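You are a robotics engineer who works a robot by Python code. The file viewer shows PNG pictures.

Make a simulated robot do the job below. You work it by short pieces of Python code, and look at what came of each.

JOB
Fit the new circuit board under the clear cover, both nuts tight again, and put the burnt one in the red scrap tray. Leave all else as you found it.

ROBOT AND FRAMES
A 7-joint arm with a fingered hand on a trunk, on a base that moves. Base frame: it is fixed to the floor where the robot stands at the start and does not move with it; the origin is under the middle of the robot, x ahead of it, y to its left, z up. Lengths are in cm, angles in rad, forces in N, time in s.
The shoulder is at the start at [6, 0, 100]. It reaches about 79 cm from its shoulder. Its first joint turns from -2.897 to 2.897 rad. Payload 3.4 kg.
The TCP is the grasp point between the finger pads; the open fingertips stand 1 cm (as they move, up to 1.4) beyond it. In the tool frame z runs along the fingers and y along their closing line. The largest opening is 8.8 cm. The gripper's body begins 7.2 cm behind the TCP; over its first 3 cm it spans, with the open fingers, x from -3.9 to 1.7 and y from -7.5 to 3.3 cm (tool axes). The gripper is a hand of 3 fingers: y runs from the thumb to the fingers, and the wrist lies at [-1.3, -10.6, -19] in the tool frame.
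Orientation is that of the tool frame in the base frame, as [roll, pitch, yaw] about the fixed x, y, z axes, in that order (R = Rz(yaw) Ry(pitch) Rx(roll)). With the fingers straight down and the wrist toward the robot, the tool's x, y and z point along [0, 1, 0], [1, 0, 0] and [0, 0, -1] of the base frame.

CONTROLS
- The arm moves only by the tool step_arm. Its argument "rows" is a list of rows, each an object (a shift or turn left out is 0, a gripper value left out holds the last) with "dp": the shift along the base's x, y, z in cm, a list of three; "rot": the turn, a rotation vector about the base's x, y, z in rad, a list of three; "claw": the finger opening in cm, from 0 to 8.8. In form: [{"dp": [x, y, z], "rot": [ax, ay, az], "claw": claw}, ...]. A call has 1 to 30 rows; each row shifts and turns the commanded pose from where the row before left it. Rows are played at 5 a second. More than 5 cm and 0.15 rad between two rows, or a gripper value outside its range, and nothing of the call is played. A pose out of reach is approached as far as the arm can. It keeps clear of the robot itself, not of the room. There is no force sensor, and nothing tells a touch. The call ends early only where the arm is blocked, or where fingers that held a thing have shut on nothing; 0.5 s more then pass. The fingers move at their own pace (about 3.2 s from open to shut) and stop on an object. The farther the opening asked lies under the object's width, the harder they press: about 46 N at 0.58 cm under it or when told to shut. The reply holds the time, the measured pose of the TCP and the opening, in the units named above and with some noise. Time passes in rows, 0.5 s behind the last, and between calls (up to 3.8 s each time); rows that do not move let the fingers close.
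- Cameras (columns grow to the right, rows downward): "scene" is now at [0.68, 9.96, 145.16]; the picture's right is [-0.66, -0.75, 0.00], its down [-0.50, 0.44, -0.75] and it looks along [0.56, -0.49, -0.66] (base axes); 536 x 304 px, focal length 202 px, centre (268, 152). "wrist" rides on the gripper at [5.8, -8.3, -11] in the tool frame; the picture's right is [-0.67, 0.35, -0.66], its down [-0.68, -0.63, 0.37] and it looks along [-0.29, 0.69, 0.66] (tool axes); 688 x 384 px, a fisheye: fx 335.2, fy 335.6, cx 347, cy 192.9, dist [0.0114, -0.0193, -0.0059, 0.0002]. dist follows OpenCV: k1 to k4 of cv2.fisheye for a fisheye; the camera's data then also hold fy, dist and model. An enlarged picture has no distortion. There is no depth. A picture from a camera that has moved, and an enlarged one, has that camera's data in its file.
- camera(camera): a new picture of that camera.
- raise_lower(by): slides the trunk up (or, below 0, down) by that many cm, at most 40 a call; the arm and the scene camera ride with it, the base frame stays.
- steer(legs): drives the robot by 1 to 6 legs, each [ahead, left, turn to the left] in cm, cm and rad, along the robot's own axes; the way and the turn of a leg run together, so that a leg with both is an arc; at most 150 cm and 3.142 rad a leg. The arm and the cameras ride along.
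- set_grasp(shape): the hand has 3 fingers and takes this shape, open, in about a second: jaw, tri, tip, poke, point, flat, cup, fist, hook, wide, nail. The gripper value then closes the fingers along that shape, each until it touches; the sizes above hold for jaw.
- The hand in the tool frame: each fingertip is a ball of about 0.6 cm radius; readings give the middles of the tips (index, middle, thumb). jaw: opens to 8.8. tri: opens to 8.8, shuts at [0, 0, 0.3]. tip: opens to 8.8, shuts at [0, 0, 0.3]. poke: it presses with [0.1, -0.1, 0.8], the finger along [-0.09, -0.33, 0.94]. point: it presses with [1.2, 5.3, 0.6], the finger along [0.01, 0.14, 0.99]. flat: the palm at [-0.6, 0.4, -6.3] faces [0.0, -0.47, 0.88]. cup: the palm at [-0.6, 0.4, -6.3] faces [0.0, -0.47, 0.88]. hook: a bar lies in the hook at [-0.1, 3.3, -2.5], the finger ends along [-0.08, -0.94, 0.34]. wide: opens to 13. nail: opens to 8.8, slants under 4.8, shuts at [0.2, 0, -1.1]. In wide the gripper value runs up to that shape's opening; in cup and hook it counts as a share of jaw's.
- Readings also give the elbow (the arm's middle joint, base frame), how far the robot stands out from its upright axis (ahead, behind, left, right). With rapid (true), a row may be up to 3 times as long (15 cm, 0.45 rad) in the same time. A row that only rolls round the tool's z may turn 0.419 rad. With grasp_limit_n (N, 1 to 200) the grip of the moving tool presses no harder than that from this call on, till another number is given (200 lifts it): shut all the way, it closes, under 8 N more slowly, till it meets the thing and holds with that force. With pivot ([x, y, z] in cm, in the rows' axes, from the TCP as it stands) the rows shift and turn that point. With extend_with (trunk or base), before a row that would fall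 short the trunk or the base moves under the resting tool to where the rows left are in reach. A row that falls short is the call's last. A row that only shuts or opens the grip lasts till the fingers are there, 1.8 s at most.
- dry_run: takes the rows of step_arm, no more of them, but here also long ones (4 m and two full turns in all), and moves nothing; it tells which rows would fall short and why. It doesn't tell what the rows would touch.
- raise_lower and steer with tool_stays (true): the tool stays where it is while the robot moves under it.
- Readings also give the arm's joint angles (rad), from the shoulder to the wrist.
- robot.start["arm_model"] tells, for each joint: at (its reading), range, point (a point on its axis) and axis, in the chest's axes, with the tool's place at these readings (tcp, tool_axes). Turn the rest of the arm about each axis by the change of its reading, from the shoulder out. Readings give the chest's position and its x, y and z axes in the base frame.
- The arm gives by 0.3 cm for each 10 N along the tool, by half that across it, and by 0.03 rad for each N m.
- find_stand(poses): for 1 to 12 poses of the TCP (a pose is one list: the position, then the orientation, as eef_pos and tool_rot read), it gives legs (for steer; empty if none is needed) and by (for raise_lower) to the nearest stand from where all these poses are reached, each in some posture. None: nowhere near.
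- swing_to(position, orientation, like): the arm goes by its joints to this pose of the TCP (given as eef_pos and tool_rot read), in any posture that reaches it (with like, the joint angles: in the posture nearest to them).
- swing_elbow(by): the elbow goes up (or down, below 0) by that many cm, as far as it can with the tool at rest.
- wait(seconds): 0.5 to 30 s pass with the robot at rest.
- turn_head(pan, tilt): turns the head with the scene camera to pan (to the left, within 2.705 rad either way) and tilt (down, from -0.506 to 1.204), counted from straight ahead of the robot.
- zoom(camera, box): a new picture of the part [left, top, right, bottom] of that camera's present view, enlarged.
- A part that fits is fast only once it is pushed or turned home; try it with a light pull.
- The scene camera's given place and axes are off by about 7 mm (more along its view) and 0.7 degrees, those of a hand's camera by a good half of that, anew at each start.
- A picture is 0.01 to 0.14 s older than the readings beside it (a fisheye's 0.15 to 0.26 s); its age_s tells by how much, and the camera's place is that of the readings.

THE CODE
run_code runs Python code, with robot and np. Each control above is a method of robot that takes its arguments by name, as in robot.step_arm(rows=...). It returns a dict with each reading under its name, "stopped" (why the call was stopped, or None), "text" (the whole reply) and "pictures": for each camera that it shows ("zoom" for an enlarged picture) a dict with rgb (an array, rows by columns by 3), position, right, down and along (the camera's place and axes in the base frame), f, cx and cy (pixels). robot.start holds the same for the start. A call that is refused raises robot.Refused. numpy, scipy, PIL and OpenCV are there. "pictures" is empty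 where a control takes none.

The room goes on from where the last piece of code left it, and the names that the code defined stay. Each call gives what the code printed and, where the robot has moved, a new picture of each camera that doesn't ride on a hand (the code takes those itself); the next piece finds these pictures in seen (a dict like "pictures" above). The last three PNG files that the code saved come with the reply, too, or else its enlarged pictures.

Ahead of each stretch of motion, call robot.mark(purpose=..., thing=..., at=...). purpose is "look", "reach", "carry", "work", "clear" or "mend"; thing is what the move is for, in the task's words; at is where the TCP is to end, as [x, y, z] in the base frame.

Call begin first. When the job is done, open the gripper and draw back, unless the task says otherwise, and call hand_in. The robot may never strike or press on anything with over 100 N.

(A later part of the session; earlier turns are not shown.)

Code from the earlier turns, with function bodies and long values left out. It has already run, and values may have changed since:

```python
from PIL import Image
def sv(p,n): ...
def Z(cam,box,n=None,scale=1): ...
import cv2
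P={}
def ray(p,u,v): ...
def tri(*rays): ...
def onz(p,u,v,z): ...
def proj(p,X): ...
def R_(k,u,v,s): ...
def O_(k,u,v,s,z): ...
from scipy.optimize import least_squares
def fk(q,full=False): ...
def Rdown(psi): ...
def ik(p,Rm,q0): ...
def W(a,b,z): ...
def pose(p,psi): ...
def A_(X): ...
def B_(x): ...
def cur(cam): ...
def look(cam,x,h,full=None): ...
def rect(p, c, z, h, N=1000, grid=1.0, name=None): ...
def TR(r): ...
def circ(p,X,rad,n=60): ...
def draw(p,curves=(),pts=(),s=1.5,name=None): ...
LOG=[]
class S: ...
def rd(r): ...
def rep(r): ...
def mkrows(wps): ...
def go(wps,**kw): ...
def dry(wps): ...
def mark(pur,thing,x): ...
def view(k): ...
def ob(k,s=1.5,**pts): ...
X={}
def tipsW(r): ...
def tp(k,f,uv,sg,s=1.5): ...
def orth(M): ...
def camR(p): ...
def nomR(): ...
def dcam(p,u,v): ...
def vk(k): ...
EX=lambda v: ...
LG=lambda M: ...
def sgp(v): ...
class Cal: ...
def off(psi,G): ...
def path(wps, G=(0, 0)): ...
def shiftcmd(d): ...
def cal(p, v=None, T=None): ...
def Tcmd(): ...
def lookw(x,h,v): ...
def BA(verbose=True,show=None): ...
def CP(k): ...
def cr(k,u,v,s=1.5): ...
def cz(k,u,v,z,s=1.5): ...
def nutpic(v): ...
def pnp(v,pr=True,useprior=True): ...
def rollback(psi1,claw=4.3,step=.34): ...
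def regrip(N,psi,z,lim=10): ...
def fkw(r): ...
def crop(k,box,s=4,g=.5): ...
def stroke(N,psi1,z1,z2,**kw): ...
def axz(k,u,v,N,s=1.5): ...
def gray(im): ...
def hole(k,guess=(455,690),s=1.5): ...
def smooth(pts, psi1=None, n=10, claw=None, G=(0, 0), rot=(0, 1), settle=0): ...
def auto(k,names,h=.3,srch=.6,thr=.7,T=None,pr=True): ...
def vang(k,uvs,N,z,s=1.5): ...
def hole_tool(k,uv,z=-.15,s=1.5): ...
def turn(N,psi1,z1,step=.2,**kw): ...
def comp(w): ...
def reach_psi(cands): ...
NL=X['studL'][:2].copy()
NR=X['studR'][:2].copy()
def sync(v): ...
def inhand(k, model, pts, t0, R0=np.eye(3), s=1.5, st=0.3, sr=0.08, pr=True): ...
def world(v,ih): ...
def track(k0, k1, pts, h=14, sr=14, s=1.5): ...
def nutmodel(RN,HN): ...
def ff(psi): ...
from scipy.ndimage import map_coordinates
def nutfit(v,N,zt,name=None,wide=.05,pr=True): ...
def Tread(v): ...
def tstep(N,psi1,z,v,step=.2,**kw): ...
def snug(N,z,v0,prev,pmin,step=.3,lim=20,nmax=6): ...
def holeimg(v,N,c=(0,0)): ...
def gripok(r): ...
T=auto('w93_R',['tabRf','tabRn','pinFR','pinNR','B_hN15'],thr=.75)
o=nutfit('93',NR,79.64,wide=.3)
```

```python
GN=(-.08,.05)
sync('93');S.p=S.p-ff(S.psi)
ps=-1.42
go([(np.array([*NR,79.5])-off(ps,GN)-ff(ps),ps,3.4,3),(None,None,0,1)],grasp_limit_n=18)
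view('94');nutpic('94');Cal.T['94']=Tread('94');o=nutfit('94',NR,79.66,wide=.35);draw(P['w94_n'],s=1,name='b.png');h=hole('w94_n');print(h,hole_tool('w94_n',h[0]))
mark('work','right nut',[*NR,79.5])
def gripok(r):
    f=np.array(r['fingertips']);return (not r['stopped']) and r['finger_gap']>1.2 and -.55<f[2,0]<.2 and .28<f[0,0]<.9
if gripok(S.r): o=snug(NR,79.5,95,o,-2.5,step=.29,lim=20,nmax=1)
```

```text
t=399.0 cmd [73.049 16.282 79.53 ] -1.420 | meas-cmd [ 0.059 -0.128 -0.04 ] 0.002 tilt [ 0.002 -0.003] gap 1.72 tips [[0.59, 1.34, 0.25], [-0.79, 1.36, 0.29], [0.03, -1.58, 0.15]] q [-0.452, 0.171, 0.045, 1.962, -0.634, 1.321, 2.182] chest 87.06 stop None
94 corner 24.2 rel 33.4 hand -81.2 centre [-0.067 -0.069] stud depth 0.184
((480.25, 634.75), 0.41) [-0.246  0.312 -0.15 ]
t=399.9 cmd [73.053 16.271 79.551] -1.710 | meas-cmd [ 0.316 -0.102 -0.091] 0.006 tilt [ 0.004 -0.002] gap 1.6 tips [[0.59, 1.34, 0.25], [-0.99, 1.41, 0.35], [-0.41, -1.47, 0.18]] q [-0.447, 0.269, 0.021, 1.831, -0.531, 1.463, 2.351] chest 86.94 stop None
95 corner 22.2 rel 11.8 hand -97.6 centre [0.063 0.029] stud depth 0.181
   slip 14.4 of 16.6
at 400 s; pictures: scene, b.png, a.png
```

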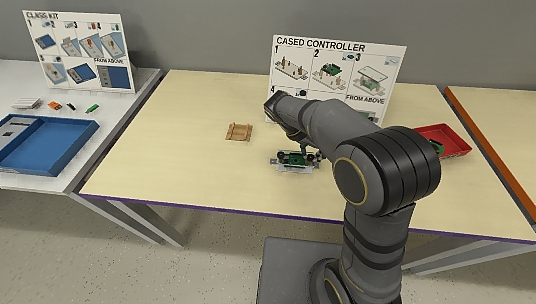

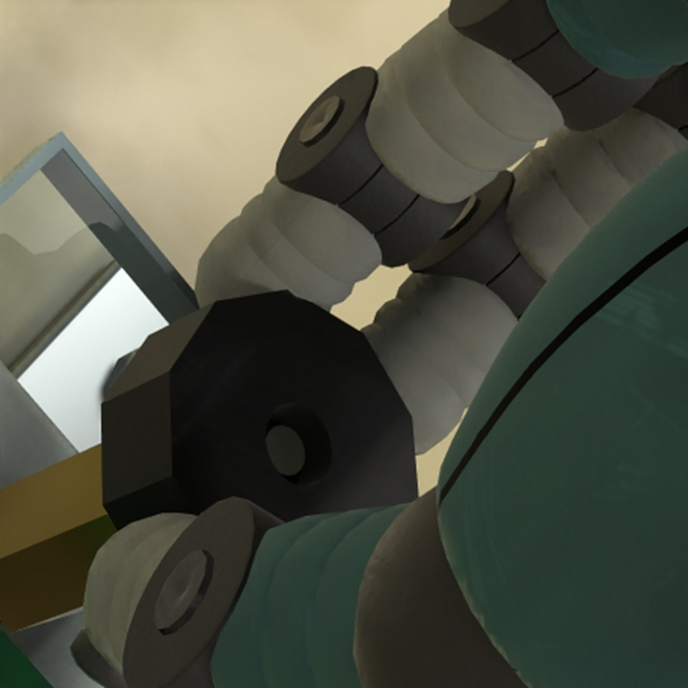

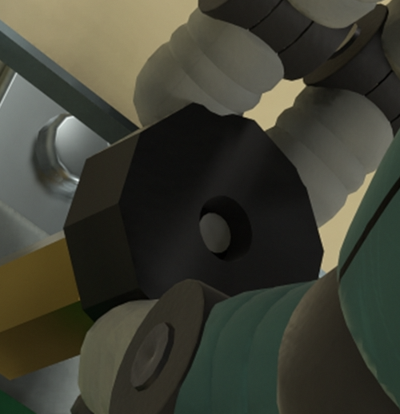

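```python
S.p=S.p+np.array([.1,-.03,0])
o=snug(NR,79.5,96,o,-2.5,step=.25,lim=20,nmax=1)
p,Rm=fkw(S.r);print(p-S.p,LG(Rm@Rdown(S.psi).T))
```

```text
t=400.6 cmd [73.051 16.26  79.569] -1.960 | meas-cmd [ 0.155 -0.11  -0.069] 0.002 tilt [-0.002 -0.005] gap 1.57 tips [[0.72, 1.27, 0.26], [-0.99, 1.41, 0.35], [-0.45, -1.52, 0.27]] q [-0.436, 0.347, -0.009, 1.723, -0.422, 1.576, 2.498] chest 86.95 stop None
96 corner 20.4 rel 24.5 hand -112.2 centre [ 0.069 -0.076] stud depth 0.179
   slip 12.7 of 14.3
[ 0.105 -0.092 -0.098] [-0.002  0.001  0.002]
at 401 s; pictures: scene, a.png
```

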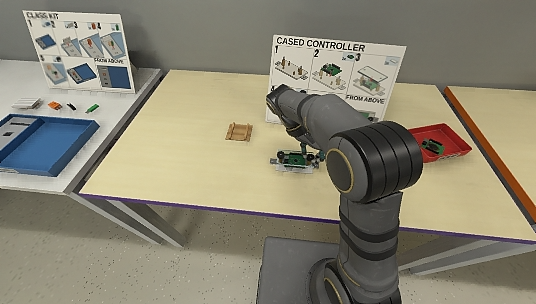

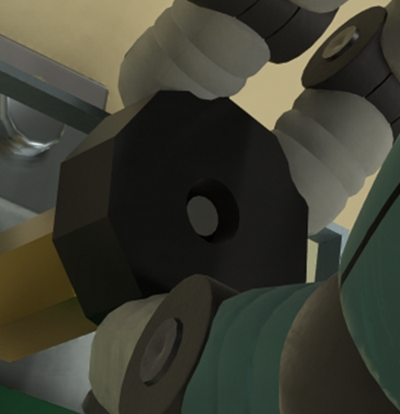

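```python
mark('clear','right nut',[70,8,92])
go([(None,None,4.4,1)],grasp_limit_n=10)
view('97');nutpic('97');P['w97_R']=lookw([73.1,16.8,79],4,'97')
T=auto('w97_R',['tabRf','tabRn','pinFR'],thr=.75);nutfit('97',NR,79.64,wide=.3)
def depth(k,N,zt=79.65):
    q=CP(k);n=480;h=.6;px=2*h/n;im=rect(q,N,zt,h,n).astype('float32').mean(2);g=cv2.GaussianBlur(im,(0,0),2.5)
    cam=A_(q['position']);e=cam[:2]-N;kk=np.linalg.norm(e)/(cam[2]-zt+.19);e/=np.linalg.norm(e);ae=np.arctan2(e[1],e[0])
    def edge(c,R,angs,sign,w):
        rr=np.arange(R-w,R+w,.001);out=[]
        for a in angs:
            d=np.array([np.cos(a),np.sin(a)]);pr=map_coordinates(g,(n/2-.5-(c+rr[:,None]*d)/px).T,order=1);gr=np.gradient(pr)
            gr=np.abs(gr) if sign==0 else gr*sign;i=np.argmax(gr);m=np.abs(rr-rr[i])<.016;wt=gr[m].clip(0)**2
            out.append(c+d*(rr[m]@wt)/(wt.sum()+1e-12))
        return np.array(out)
    def fit(c,R,angs,sign):
        for w in (.08,.05,.035):
            p=edge(c,R,angs,sign,w);s=least_squares(lambda x:np.linalg.norm(p-x[:2],axis=1)-x[2],[*c,R],loss='cauchy',f_scale=.004);c,R=s.x[:2],s.x[2]
        return c,R
    ch,Rh=fit(np.zeros(2),.33,ae+np.pi+np.linspace(-2.3,2.3,120),1)
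    cs,Rs=fit(ch+e*.15,.205,ae+np.pi+np.linspace(-1.9,1.9,100),-1)
    d=cs-ch;print(k,'depth',round(d@e/kk,4),'side',round(e[0]*d[1]-e[1]*d[0],4),'R',round(Rh,4),round(Rs,4),'by far edges',round((d@e+(Rh-.33)-(Rs-.205))/kk,4))
    return (255*(im/255)**.4).astype('uint8')[::2,::2]
a=[depth(k,NR) for k in ('w3_R','w4_R','w5_R','w93_n','w97_n','w97_R')]
b=[depth(k,NL) for k in ('w21_L','w22_n','w22_L','w73_n','w74_n','w74_L')]
Image.fromarray(np.vstack([np.hstack(a),np.hstack(b)])).save('a.png')
```

```text
t=402.1 cmd [73.051 16.26  79.569] -1.960 | meas-cmd [ 0.2   -0.007 -0.139] 0.001 tilt [ 0.002 -0.   ] gap 4.36 tips [[0.5, 2.87, 0.3], [-0.97, 2.81, 0.3], [-0.07, -2.89, 0.31]] q [-0.435, 0.346, -0.009, 1.723, -0.421, 1.576, 2.498] chest 87.07 stop None
97 T-cmd [ 0.085  0.007 -0.035] rot [-0.    -0.001 -0.   ] T-read [-0.02  -0.018  0.023] res {'tabRn': 0.0}
{'tabRf': 0.61, 'tabRn': 0.99, 'pinFR': 0.51}
97 corner 23.5 rel 27.8 hand -112.3 centre [-0.007 -0.025] stud depth 0.197
w3_R depth 0.1926 side 0.0004 R 0.3268 0.2006 by far edges 0.1943
w4_R depth 0.195 side 0.0008 R 0.3293 0.1996 by far edges 0.2002
w5_R depth 0.1942 side 0.0002 R 0.3278 0.1988 by far edges 0.1986
w93_n depth 0.1923 side -0.0013 R 0.3292 0.1982 by far edges 0.1989
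w97_n depth 0.1933 side 0.0002 R 0.3299 0.1989 by far edges 0.1999
w97_R depth 0.1951 side 0.0001 R 0.3278 0.2001 by far edges 0.1981
w21_L depth 0.1976 side 0.0002 R 0.3272 0.2018 by far edges 0.1981
w22_n depth 0.194 side -0.0009 R 0.3309 0.1988 by far edges 0.2019
w22_L depth 0.1938 side -0.0012 R 0.3284 0.2009 by far edges 0.1966
w73_n depth 0.1782 side 0.0003 R 0.3321 0.1996 by far edges 0.1866
w74_n depth 0.1922 side -0.0007 R 0.3316 0.1994 by far edges 0.2004
w74_L depth 0.1909 side 0.0004 R 0.3297 0.2017 by far edges 0.1943
at 402 s; pictures: scene, a.png
```

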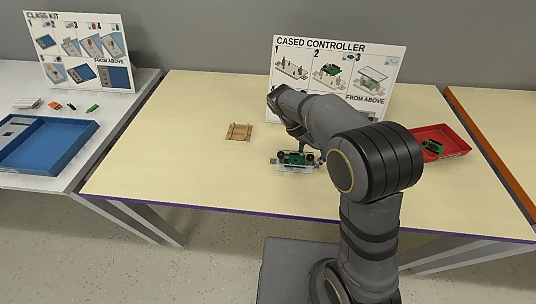

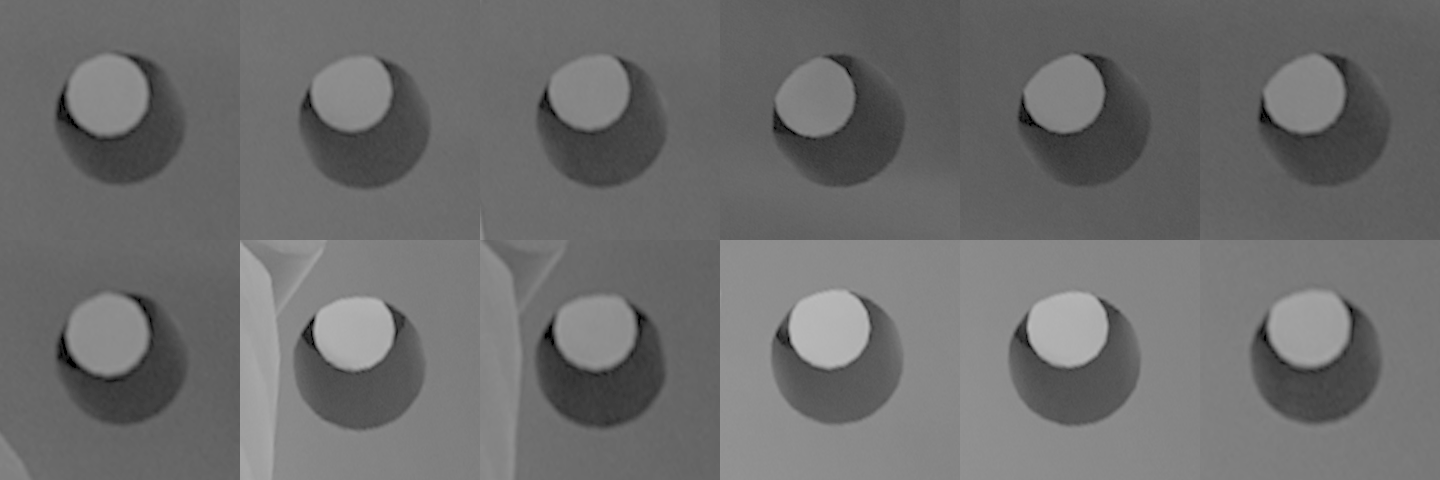

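```python
w=smooth([S.p+[0,0,3],[72,13,87.5],[70,8,92]],-.7,13,rot=(.25,1),settle=1)
w=[(p,ps,8.8 if i>4 else None,n) for i,(p,ps,c,n) in enumerate(w)]
dry(w);go(w)
view('98')
P['s98_ctl']=Z('scene',[268,143,324,175]);draw(P['s98_ctl'],s=2,name='a.png')
P['w98_M']=lookw([73,21,77],8.5,'98');draw(P['w98_M'],name='b.png')
Z('scene',[200,60,500,230],'c.png',2);
```

```text
every row is in reach
fingertips at the last pose, as now bent (base frame): [[69.9, -20.2, 91.6], [68.7, -20.9, 91.6], [66.7, -15.5, 91.6]]
t=405.2 cmd [70.  8. 92.] -0.700 | meas-cmd [-0.078 -0.07   0.05 ] 0.000 tilt [ 0.001 -0.006] gap 8.2 tips [[0.55, 4.65, 0.28], [-0.87, 4.96, 0.38], [0.04, -4.89, 0.09]] q [-0.492, -0.473, -0.215, 2.168, -0.702, 1.14, 1.19] chest 87.02 stop None
at 405 s; pictures: scene, a.png, b.png, c.png
```

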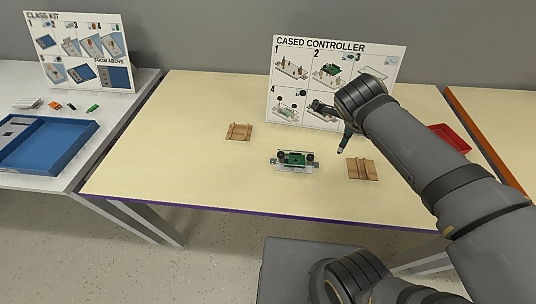

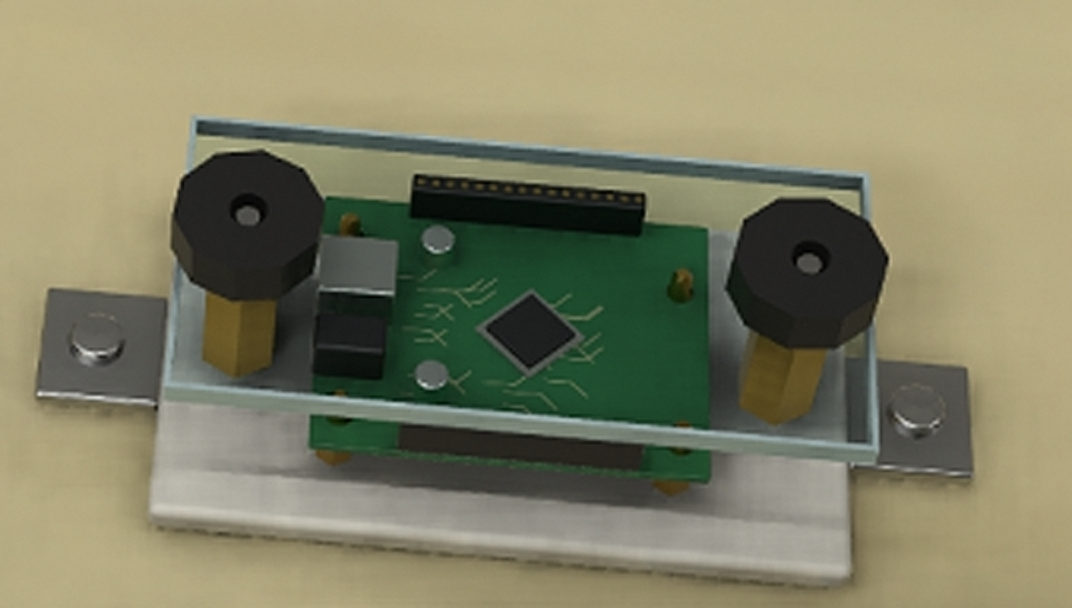

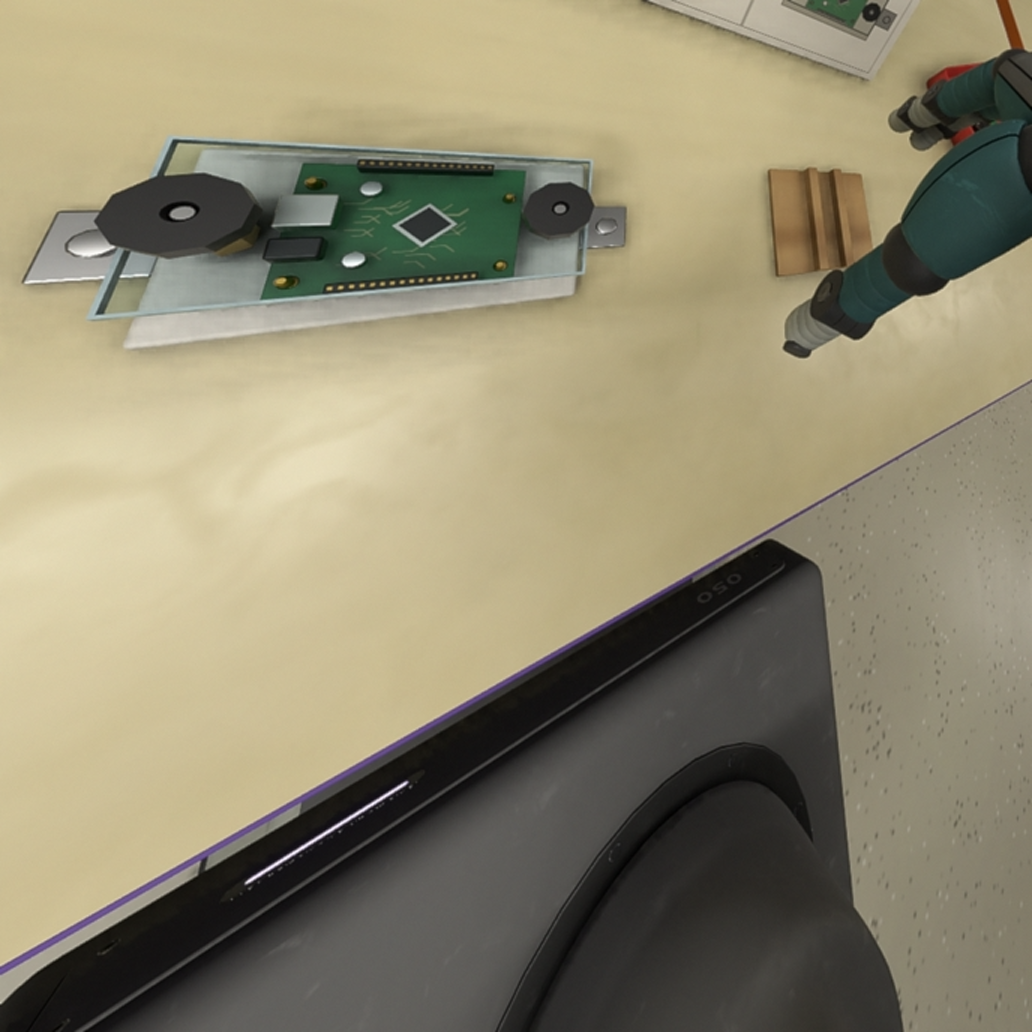

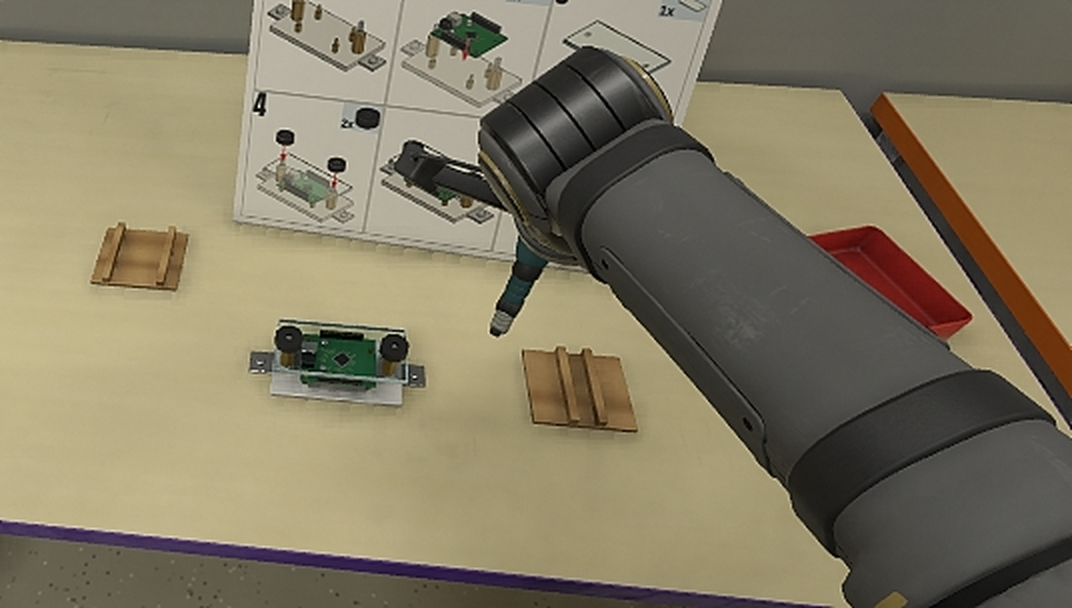

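Request:
hand_in()

```text
Handed in.
```

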